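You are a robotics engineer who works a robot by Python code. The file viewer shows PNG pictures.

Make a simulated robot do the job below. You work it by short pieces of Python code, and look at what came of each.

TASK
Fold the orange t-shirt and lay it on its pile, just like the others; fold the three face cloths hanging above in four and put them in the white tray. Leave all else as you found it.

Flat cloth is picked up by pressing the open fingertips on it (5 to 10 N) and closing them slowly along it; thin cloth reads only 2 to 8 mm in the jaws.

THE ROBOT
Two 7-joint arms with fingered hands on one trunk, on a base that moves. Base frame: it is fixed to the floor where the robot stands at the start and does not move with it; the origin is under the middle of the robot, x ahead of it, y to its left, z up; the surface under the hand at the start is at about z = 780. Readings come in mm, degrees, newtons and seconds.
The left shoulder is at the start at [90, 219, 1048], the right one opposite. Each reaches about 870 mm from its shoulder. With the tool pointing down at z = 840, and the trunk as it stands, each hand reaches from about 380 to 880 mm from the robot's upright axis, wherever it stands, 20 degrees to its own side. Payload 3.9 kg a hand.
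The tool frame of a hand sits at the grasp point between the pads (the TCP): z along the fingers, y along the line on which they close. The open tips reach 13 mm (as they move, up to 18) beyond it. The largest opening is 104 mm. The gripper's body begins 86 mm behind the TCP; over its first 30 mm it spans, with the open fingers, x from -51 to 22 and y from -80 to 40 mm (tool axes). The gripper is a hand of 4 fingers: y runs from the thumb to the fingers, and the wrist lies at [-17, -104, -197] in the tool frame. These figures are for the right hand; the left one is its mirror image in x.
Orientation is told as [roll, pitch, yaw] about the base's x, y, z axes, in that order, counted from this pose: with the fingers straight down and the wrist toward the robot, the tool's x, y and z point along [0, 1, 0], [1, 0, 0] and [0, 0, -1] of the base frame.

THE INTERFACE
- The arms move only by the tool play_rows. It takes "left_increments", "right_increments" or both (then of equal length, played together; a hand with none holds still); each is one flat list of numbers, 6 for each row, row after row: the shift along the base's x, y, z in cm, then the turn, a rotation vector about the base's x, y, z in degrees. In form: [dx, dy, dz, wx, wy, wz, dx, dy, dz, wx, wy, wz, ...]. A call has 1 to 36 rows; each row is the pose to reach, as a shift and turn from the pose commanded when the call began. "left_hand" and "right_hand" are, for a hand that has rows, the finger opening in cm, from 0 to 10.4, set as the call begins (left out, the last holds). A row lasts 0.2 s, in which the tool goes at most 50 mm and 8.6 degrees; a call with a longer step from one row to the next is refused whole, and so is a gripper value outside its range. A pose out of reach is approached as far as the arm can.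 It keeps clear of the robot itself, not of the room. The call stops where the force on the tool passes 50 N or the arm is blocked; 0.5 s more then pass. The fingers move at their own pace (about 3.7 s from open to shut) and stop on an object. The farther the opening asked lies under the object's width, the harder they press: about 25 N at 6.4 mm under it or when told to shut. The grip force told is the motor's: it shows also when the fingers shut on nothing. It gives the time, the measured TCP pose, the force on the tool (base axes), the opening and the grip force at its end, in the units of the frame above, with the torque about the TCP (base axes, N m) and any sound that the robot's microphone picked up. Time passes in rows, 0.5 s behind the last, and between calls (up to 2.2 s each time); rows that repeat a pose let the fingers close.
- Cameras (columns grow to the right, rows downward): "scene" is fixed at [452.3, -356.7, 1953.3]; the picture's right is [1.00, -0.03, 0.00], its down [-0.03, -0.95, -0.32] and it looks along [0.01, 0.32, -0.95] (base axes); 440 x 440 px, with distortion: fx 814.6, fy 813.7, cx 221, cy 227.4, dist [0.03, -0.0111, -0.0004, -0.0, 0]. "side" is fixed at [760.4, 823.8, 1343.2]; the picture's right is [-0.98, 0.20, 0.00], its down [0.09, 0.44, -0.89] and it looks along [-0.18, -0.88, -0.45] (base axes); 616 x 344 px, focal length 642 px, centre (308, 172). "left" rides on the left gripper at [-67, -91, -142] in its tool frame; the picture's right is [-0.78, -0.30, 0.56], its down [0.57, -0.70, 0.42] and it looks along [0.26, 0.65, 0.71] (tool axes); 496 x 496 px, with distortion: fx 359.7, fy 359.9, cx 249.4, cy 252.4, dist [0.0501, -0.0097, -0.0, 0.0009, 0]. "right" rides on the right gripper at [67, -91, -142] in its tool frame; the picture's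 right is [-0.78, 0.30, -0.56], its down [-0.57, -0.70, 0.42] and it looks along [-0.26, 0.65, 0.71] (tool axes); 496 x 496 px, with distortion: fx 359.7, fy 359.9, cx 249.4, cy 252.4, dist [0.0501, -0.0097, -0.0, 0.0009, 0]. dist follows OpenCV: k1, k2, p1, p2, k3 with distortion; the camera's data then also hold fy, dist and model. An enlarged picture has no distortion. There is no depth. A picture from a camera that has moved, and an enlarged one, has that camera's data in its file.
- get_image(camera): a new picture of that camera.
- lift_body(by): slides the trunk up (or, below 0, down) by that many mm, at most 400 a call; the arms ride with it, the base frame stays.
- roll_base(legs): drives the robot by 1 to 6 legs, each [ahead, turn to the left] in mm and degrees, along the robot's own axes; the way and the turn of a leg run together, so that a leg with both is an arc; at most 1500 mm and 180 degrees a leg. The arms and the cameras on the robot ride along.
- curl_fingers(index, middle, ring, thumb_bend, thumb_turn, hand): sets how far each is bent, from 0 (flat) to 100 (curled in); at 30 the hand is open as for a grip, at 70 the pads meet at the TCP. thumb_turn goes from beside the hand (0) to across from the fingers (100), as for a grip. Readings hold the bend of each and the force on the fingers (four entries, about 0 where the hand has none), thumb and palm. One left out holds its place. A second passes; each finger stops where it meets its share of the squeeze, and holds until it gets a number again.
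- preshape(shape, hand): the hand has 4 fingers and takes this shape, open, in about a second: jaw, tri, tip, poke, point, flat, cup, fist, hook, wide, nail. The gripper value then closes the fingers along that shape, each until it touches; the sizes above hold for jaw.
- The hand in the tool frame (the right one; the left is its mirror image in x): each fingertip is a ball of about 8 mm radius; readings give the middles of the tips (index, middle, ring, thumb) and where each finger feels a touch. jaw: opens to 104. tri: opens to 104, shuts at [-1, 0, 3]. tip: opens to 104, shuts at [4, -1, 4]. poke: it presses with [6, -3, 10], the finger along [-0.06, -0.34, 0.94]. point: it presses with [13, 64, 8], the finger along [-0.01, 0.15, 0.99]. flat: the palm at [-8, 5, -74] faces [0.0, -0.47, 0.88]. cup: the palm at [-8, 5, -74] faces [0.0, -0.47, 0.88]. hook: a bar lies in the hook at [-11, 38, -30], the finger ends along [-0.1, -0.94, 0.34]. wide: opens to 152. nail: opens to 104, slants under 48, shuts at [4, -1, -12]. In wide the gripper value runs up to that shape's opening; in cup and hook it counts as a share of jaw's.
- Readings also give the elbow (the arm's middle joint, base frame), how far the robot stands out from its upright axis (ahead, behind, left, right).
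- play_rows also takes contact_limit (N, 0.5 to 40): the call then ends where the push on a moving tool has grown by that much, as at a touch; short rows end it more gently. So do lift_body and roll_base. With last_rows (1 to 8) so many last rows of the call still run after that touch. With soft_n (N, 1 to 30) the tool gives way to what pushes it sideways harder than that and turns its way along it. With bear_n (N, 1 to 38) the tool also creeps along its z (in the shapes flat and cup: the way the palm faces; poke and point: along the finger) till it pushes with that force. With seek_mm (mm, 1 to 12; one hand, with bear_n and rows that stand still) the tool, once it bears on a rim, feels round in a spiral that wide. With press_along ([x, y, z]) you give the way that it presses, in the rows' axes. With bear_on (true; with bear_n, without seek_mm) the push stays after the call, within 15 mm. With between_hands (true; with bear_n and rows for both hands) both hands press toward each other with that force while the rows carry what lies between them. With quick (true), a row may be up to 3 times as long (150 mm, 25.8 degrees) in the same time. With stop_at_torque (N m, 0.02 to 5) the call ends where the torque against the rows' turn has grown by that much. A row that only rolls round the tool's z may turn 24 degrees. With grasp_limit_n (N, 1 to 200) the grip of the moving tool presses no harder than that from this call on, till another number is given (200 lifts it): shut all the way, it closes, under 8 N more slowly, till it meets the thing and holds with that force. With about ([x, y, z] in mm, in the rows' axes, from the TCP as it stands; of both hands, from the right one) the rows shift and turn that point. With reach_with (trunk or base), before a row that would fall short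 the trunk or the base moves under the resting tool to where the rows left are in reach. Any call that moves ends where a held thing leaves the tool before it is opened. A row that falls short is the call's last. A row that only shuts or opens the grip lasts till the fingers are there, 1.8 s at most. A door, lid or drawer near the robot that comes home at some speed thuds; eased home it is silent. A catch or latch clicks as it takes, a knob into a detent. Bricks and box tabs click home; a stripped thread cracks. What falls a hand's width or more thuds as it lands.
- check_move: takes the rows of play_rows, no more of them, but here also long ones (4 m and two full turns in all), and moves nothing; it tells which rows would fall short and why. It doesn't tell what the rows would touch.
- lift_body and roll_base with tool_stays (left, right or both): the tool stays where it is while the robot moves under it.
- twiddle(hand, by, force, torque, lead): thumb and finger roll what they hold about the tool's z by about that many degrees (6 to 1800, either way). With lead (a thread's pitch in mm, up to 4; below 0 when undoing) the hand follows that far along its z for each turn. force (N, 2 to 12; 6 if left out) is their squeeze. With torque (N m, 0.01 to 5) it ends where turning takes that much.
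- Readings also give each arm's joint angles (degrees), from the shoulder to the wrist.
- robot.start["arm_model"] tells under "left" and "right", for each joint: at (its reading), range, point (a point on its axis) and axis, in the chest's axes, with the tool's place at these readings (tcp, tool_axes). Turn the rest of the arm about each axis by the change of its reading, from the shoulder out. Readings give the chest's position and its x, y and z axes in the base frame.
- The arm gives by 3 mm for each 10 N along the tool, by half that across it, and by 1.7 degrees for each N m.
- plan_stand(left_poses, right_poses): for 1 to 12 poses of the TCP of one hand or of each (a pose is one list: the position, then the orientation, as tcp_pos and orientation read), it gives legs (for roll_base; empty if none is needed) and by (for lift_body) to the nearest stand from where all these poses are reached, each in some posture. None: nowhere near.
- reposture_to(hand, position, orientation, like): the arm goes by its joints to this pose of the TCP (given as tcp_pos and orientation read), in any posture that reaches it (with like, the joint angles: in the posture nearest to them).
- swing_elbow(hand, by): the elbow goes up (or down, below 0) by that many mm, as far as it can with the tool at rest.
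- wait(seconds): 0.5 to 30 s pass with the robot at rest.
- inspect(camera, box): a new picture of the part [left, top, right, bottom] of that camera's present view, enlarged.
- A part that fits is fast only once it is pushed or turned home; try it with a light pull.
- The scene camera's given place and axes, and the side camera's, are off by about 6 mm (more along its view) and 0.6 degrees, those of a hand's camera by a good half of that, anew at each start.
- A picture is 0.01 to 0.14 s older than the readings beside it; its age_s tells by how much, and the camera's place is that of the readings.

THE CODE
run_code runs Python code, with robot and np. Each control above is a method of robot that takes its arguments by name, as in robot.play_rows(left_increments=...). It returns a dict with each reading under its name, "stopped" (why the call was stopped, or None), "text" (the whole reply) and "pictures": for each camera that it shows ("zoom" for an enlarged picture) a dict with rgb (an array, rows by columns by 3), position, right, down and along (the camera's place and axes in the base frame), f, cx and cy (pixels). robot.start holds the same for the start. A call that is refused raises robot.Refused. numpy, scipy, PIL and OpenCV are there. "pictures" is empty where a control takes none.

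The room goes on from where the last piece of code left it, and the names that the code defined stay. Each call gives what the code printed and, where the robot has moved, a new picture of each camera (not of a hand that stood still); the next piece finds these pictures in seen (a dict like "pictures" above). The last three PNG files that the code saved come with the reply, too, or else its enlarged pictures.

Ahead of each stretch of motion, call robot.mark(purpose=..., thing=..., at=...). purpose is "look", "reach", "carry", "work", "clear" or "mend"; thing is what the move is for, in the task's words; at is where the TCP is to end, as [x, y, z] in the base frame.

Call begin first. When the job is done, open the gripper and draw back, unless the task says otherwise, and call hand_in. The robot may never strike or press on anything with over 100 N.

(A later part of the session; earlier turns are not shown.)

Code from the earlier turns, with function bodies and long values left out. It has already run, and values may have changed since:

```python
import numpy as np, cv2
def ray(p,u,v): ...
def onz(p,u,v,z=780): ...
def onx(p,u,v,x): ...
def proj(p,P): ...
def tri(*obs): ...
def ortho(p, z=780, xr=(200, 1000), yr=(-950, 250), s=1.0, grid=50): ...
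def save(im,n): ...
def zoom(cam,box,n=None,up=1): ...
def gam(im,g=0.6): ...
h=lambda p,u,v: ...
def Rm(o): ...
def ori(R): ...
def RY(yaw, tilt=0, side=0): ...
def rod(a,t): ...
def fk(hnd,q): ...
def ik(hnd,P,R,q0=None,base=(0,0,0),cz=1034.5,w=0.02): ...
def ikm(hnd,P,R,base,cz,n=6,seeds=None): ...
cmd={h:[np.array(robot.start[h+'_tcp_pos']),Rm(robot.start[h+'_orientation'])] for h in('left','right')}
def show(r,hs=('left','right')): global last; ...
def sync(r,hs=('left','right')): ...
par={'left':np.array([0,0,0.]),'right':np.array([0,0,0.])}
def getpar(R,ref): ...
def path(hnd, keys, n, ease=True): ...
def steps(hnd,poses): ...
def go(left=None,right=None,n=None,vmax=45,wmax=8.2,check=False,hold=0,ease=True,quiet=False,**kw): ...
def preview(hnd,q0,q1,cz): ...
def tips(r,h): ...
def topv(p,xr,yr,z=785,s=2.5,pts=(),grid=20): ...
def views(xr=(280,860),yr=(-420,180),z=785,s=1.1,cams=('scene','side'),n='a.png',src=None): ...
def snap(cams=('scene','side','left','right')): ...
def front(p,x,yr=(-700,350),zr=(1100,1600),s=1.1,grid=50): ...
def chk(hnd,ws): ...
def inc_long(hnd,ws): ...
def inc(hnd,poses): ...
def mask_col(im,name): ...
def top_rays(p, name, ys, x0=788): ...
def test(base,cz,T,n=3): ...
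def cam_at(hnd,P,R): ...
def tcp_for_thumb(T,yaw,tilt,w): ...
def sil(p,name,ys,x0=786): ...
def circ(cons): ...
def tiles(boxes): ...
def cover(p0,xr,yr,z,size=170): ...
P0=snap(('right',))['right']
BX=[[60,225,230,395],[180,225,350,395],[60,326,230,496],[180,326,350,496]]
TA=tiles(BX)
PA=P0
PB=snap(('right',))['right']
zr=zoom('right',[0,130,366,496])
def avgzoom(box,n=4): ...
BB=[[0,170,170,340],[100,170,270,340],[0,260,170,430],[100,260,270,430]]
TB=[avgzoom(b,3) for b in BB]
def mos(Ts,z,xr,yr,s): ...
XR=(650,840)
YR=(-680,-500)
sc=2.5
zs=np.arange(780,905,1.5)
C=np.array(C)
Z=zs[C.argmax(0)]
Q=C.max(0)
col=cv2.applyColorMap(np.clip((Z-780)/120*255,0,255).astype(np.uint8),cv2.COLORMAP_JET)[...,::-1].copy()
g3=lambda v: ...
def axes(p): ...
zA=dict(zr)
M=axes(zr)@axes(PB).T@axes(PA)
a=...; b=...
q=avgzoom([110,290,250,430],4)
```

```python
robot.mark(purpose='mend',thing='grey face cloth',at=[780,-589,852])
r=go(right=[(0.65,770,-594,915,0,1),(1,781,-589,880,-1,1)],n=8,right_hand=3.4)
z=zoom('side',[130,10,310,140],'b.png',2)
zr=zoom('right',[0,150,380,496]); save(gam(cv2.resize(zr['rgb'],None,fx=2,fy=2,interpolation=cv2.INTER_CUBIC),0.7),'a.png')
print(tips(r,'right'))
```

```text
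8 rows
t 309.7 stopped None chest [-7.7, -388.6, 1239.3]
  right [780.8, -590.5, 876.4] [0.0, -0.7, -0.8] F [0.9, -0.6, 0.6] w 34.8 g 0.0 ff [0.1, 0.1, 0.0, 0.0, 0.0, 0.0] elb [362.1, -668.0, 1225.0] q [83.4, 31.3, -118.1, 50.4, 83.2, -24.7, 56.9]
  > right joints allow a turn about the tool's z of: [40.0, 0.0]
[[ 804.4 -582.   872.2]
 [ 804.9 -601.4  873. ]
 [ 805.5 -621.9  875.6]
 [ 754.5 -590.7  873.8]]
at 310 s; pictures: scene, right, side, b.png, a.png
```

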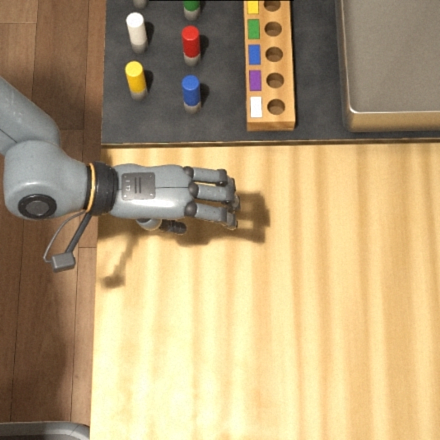

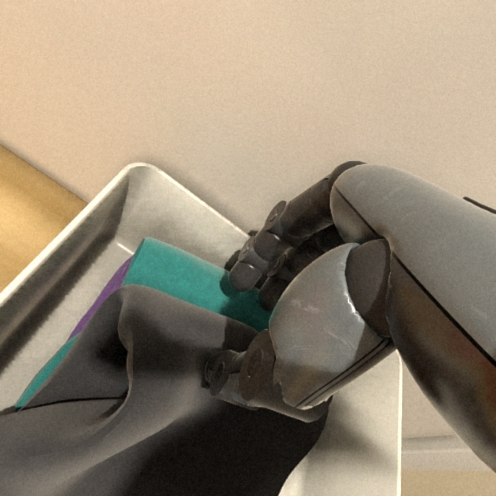

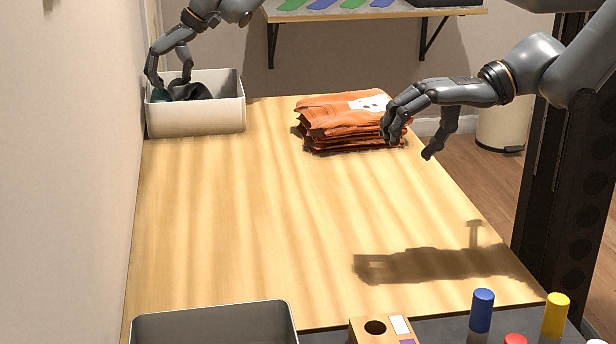

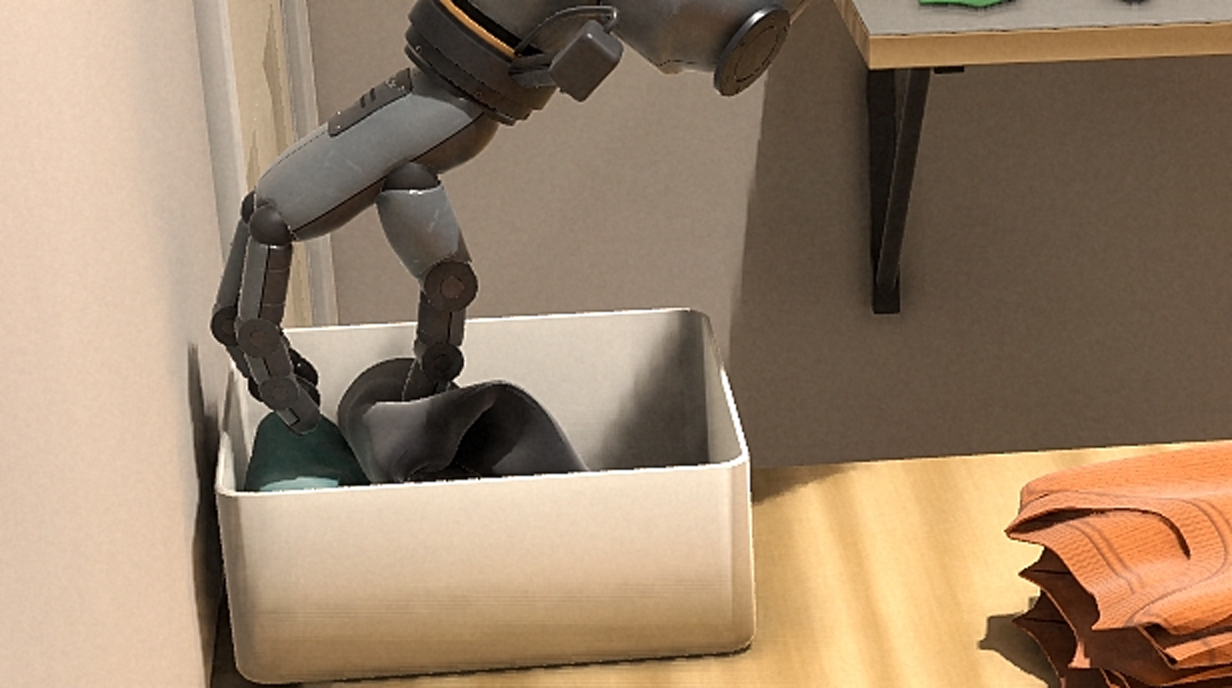

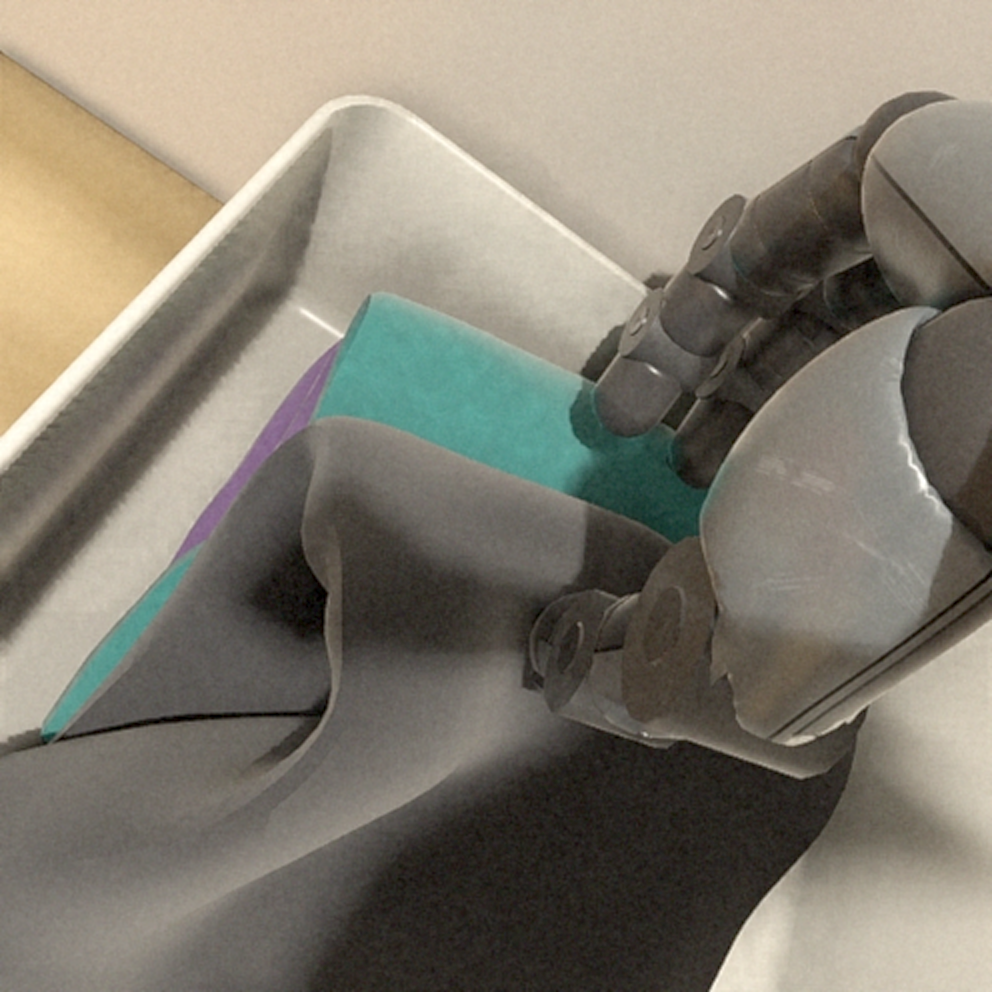

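```python
S=snap(('right','side'))
print(cmd['right'][0],par['right'],S['right']['position']-cmd['right'][1]@np.array([67,-91,-142]))
chk('right',[(779,-589,852,-1,1),(759,-589,850,-1,1)])
chk('right',[(760,-589,900,-1,8),(765,-590,990,-1,30),(785,-590,970,-1,35),(745,-590,935,-1,36),(703,-590,865,-1,38)])
```

```text
[ 781. -589.  880.] [-1.  1.  0.] [ 782.  -590.1  878.7]
every row is in reach

every row is in reach
at 310 s; pictures: scene, side
```

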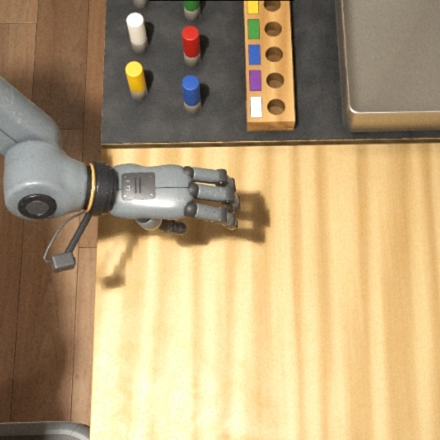

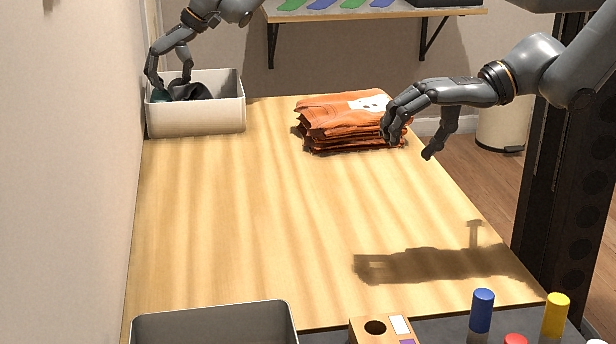

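```python
A_=ortho(zr,845,(640,860),(-700,-480),3,20)
r=go(right=[(0.55,779,-589,853,-1,1),(1,759,-589,851,-1,1)],n=9,ease=False,contact_limit=5)
z=zoom('side',[130,10,310,140],'b.png',2)
zr=zoom('right',[0,150,380,496]); save(gam(cv2.resize(zr['rgb'],None,fx=2,fy=2,interpolation=cv2.INTER_CUBIC),0.7),'a.png')
save(gam(np.hstack([A_,ortho(zr,845,(640,860),(-700,-480),3,20)]),0.75),'c.png')
```

```text
9 rows
t 312.3 stopped None chest [-8.0, -388.2, 1240.1]
  right [759.7, -590.2, 848.0] [-0.1, -0.7, -0.8] F [1.0, -0.4, 2.4] w 33.1 g 0.0 ff [0.0, 0.1, 0.0, 0.0, 0.0, 0.1] elb [357.0, -684.0, 1218.9] q [81.3, 34.0, -119.5, 56.4, 69.7, -22.4, 70.3]
  > right joints allow a turn about the tool's z of: [50.0, -10.0]
at 313 s; pictures: scene, right, side, b.png, a.png, c.png
```

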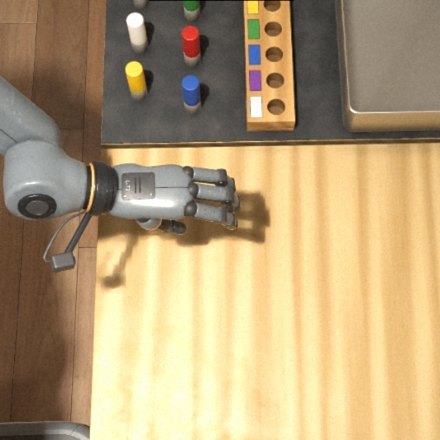

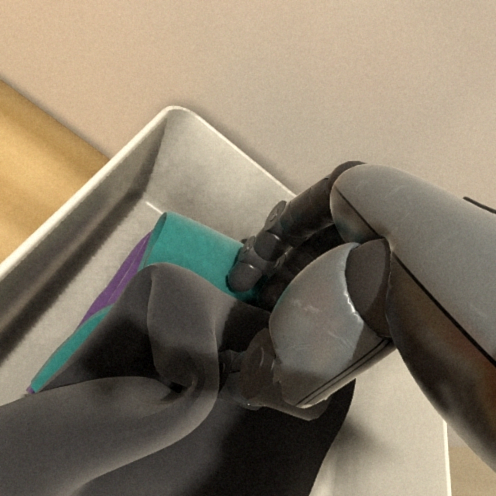

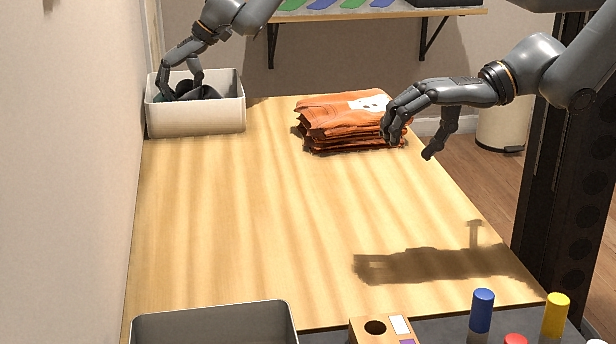

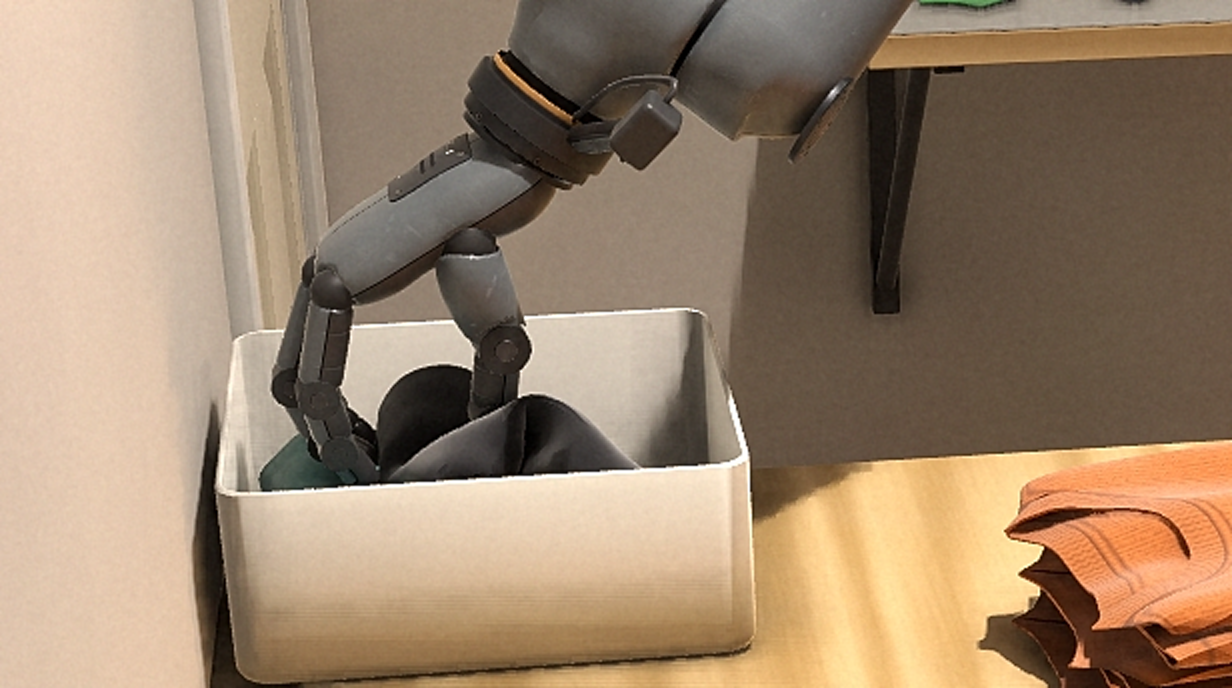

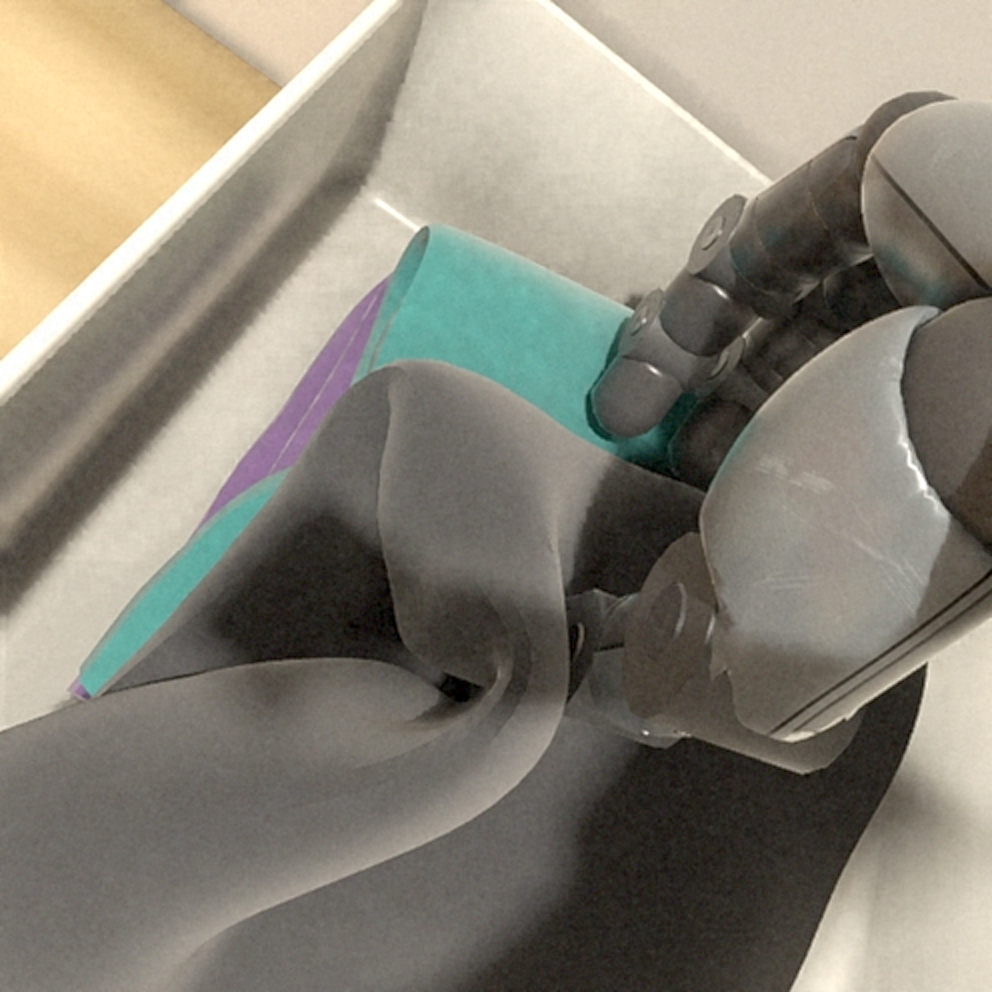

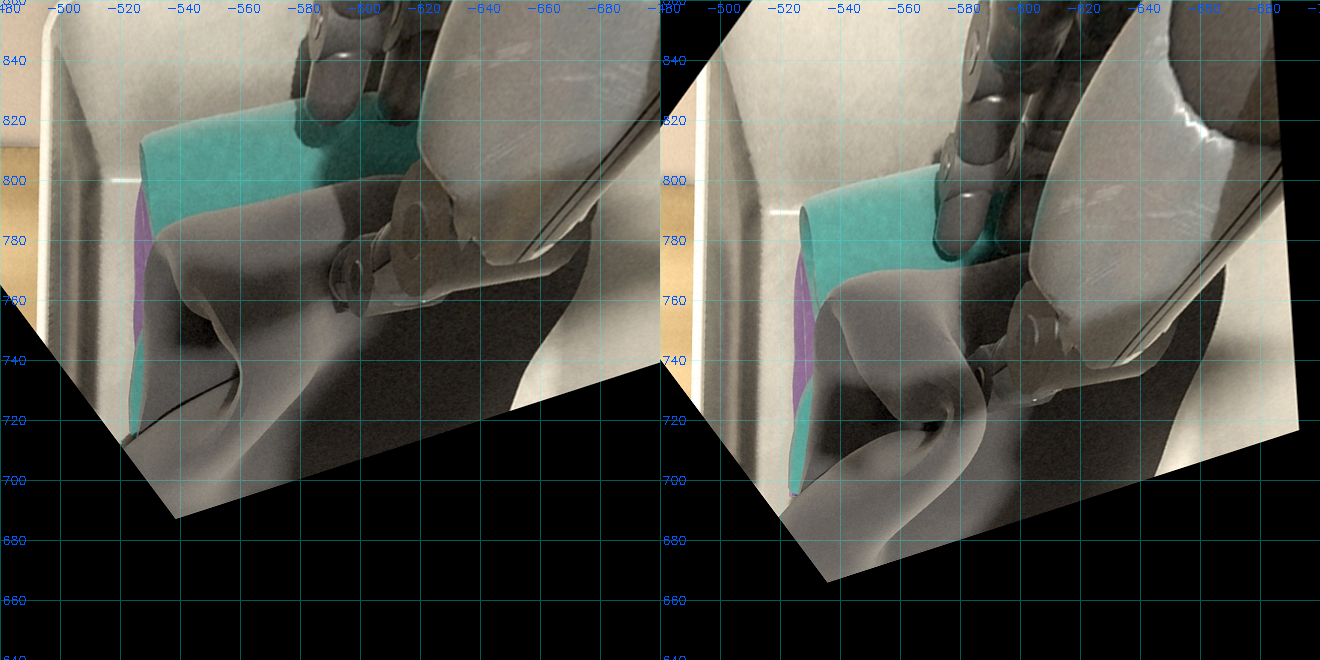

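```python
r=go(right=[(0.3,759,-589,854,-1,1),(1,759,-589,857,-1,1)],n=8,ease=False,right_hand=0,grasp_limit_n=10)
z=zoom('side',[130,10,310,140],'b.png',2)
zr=zoom('right',[0,150,380,496]); save(gam(cv2.resize(zr['rgb'],None,fx=2,fy=2,interpolation=cv2.INTER_CUBIC),0.7),'a.png')
```

```text
8 rows
t 315.4 stopped None chest [-8.0, -388.3, 1240.1]
  right [759.3, -590.9, 853.0] [0.0, -0.7, -0.8] F [0.0, -0.3, 1.4] w 0.0 g 10.4 ff [0.0, 0.0, 0.0, 0.0, 0.0, 0.0] elb [357.0, -687.1, 1223.1] q [81.8, 34.8, -119.3, 57.5, 69.5, -22.8, 70.3]
  > right joints allow a turn about the tool's z of: [50.0, -10.0]
at 316 s; pictures: scene, right, side, b.png, a.png
```

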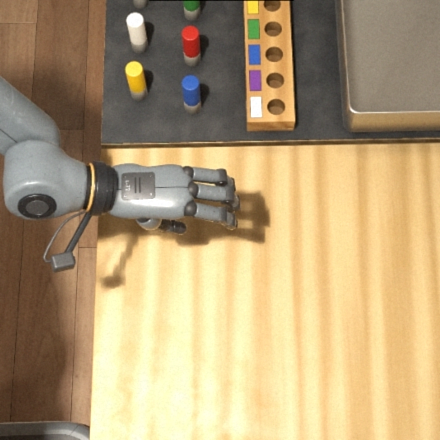

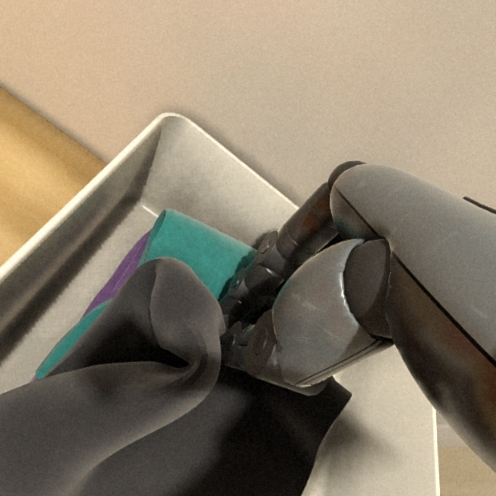

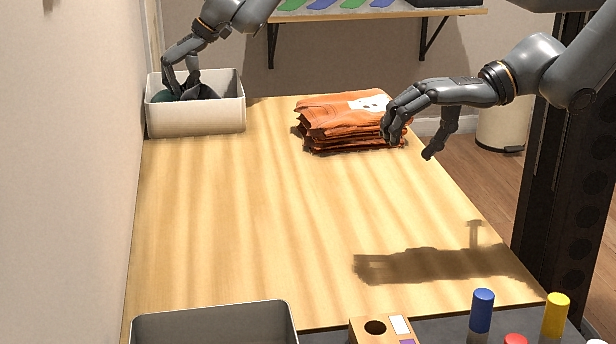

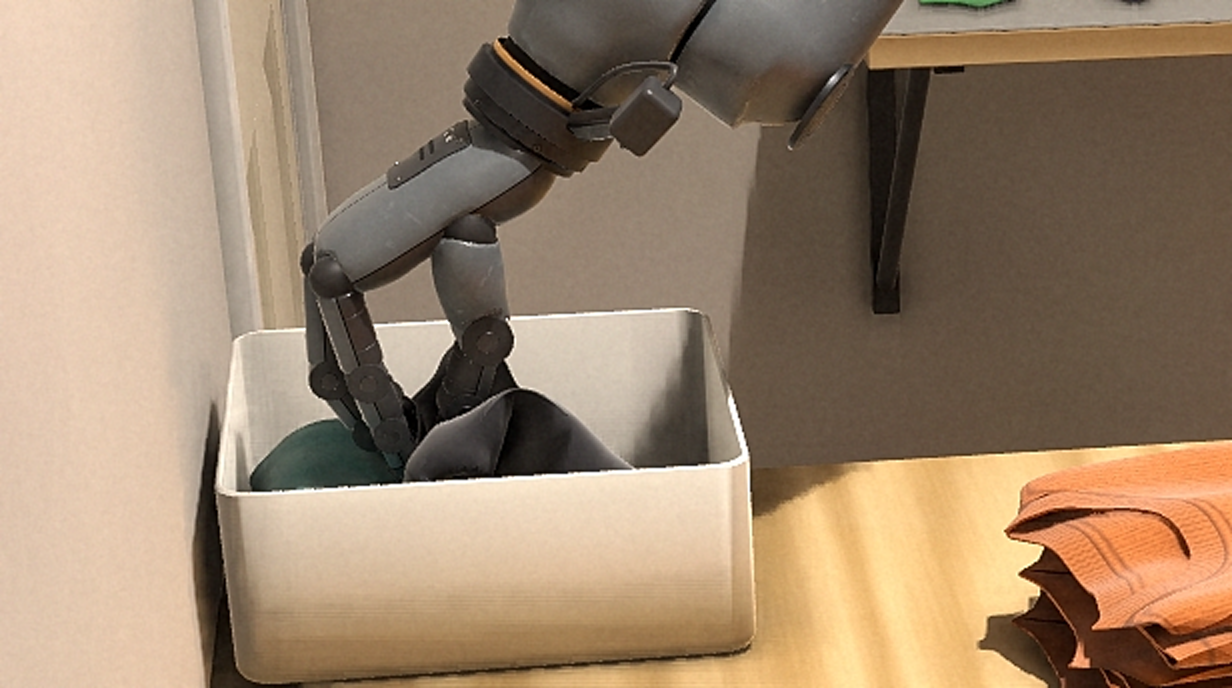

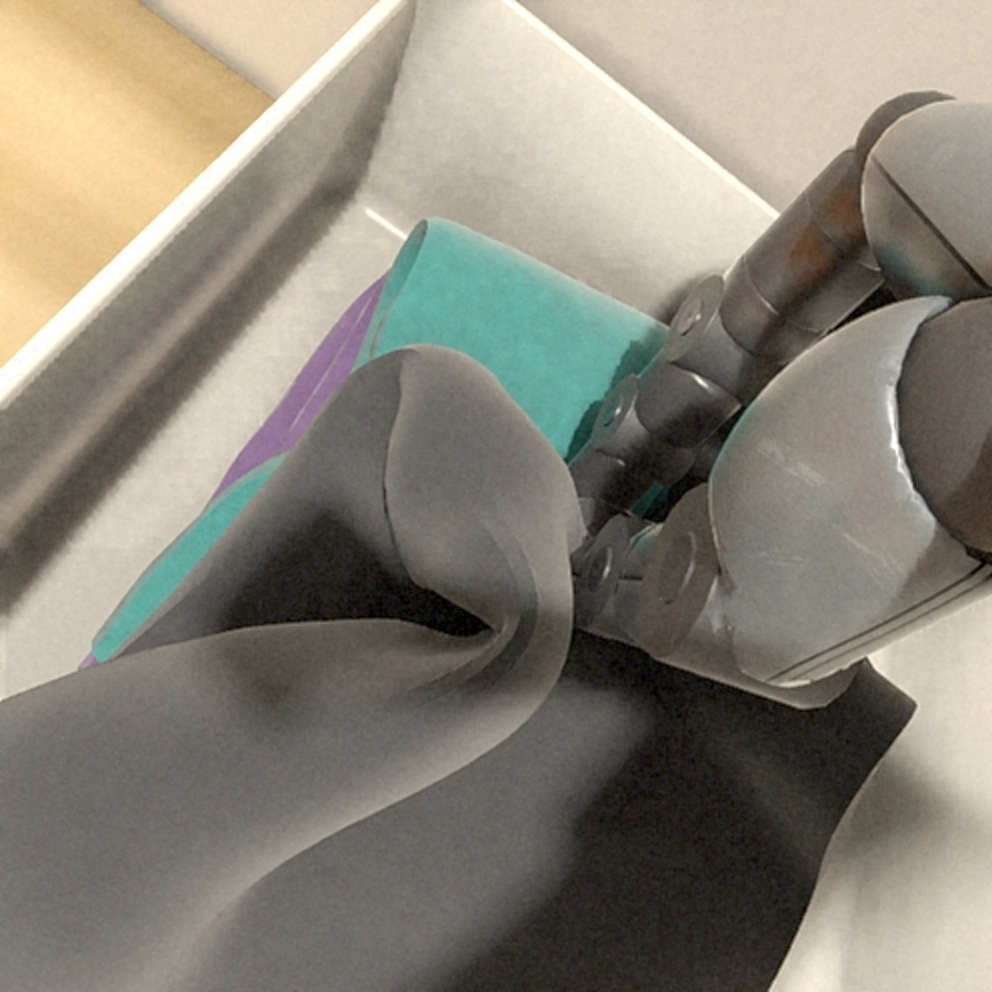

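```python
r=go(right=[(1,748,-589,908,-1,9)],n=6)
z=zoom('side',[130,10,310,140],'b.png',2)
zr=zoom('right',[0,150,380,496]); save(gam(cv2.resize(zr['rgb'],None,fx=2,fy=2,interpolation=cv2.INTER_CUBIC),0.7),'a.png')
```

```text
6 rows
t 317.2 stopped None chest [-8.0, -388.5, 1239.4]
  right [748.1, -590.9, 903.7] [-0.3, -8.9, -1.0] F [0.2, -0.6, 0.0] w 0.0 g 10.2 ff [0.0, 0.0, 0.0, 0.1, 0.0, 0.0] elb [338.0, -739.9, 1251.1] q [83.2, 47.3, -114.9, 74.5, 38.1, -27.3, 94.3]
  > right joints allow a turn about the tool's z of: [80.0, -60.0]
at 317 s; pictures: scene, right, side, b.png, a.png
```

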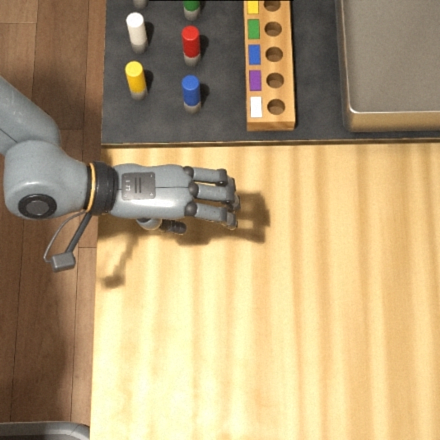

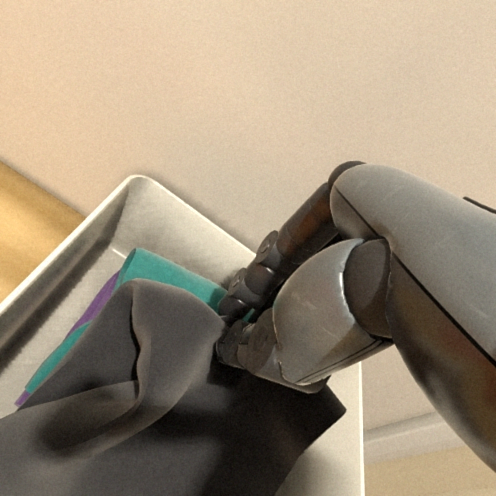

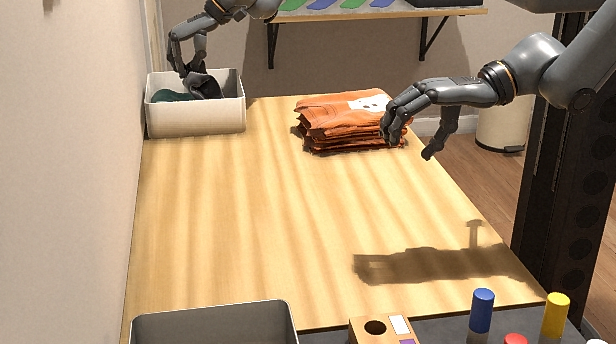

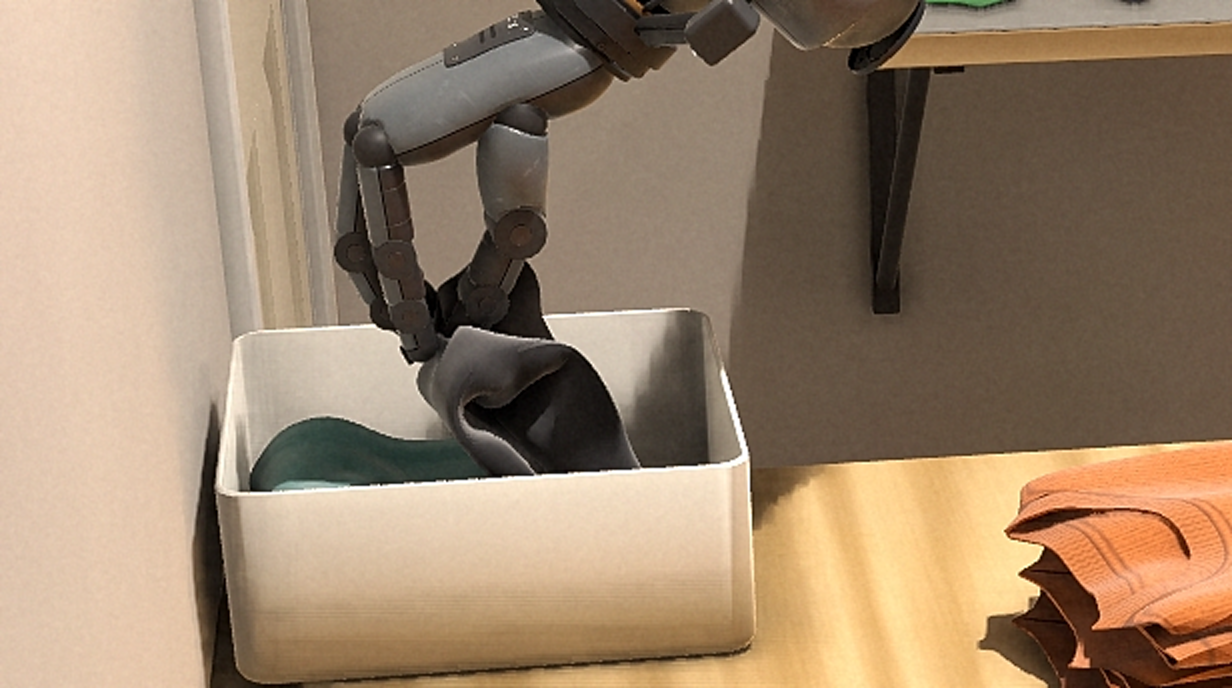

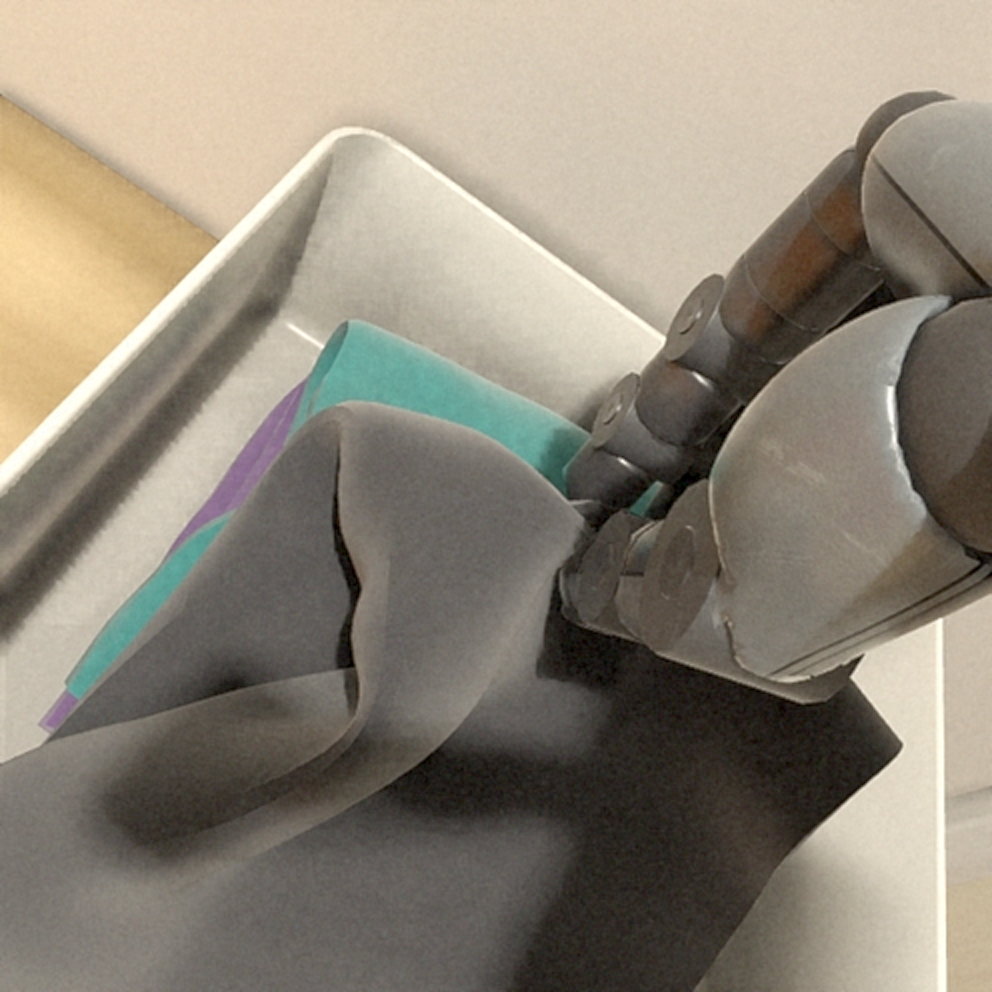

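```python
r=go(right=[(0.5,738,-589,962,-1,22),(1,765,-589,995,-1,36)],n=9,hold=1)
z=zoom('side',[130,0,310,130],'b.png',2)
zr=zoom('right',[0,150,380,496]); save(gam(cv2.resize(zr['rgb'],None,fx=2,fy=2,interpolation=cv2.INTER_CUBIC),0.7),'a.png')
```

```text
9 rows
t 320.4 stopped None chest [-7.6, -388.5, 1240.9]
  right [765.5, -590.8, 991.0] [-0.3, -35.8, -1.0] F [0.1, -0.9, 0.2] w 0.0 g 10.2 ff [0.0, 0.0, 0.0, 0.1, 0.1, 0.0] elb [304.9, -789.0, 1224.0] q [71.3, 56.4, -97.8, 81.3, -12.0, -38.6, 121.3]
  > right joints allow a turn about the tool's z of: [140.0, -120.0]
at 321 s; pictures: scene, right, side, b.png, a.png
```

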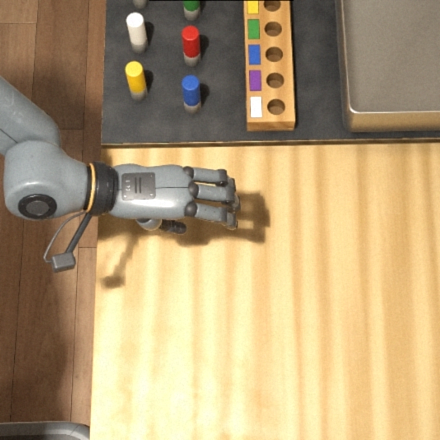

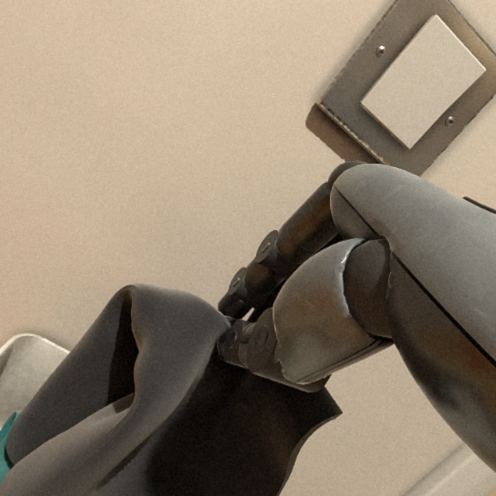

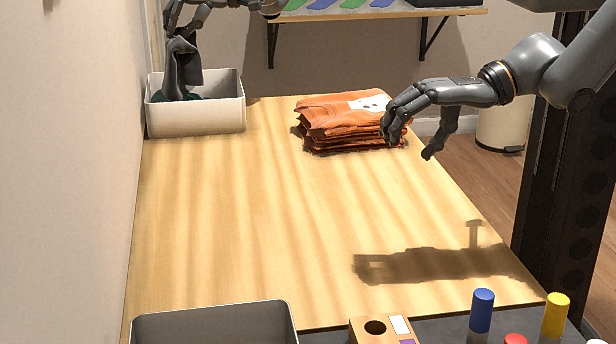

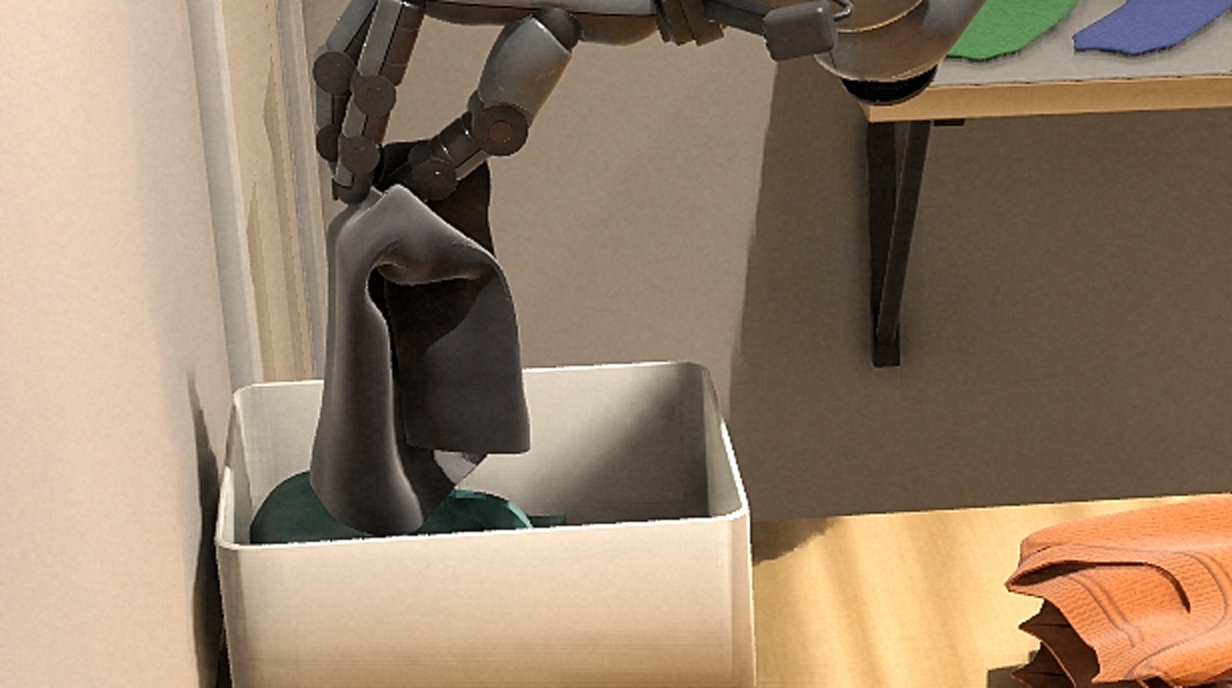

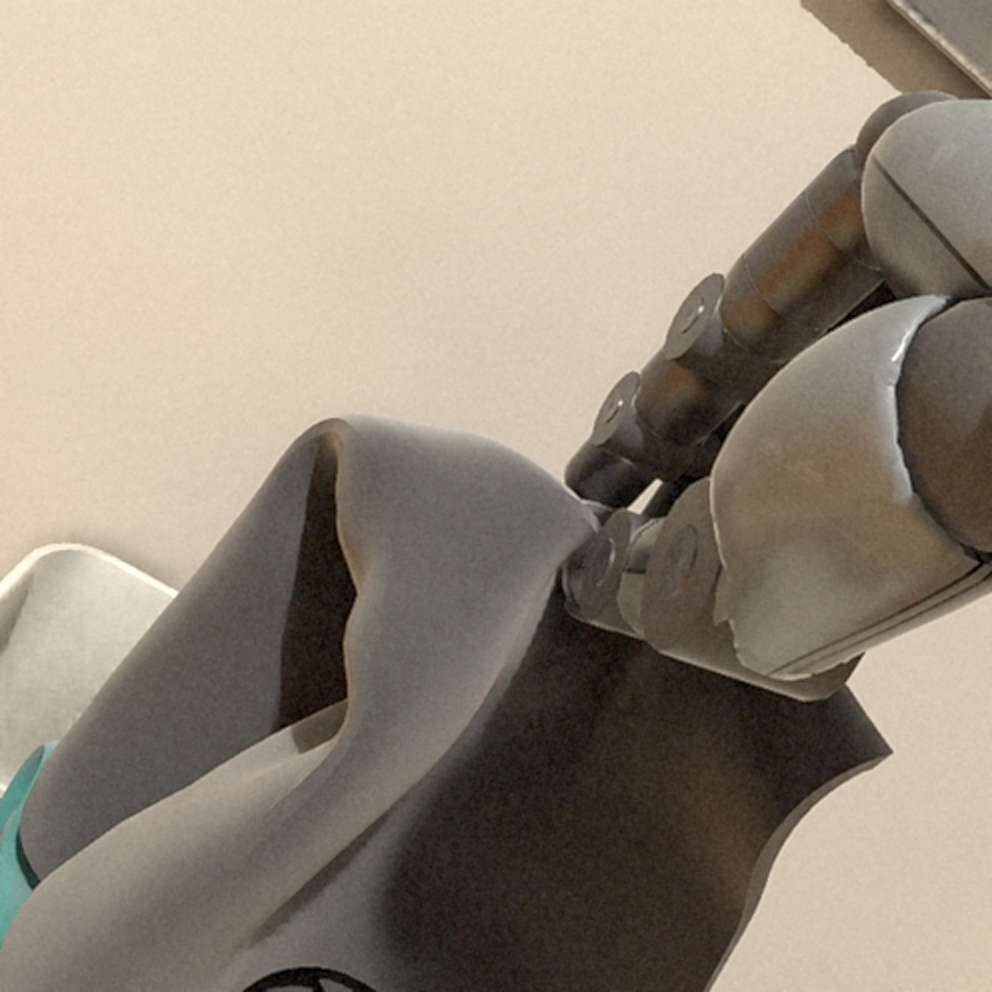

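```python
ps=[zoom('side',[150,20,235,110]) for _ in range(4)]
z=dict(ps[0]); z['rgb']=np.mean([p['rgb'].astype(np.float32) for p in ps],0).astype(np.uint8)
save(gam(cv2.resize(z['rgb'],None,fx=3,fy=3,interpolation=cv2.INTER_CUBIC),0.55),'b.png')
q=avgzoom([0,260,236,496],3); save(gam(cv2.resize(q['rgb'].astype(np.uint8),None,fx=2,fy=2,interpolation=cv2.INTER_CUBIC),0.6),'a.png')
q2=avgzoom([150,270,376,496],3); save(gam(cv2.resize(q2['rgb'].astype(np.uint8),None,fx=2,fy=2,interpolation=cv2.INTER_CUBIC),0.5),'c.png')
print(r['right_fingertips'],r['right_bend'])
```

```text
[[7.1, 5.5, 5.1], [-11.1, 5.5, 5.4], [-28.8, -0.2, 1.2], [-0.9, -11.1, 2.6]] [68.0, 70.0, 72.0, 70.0, 100.0]
at 321 s; pictures: b.png, a.png, c.png
```

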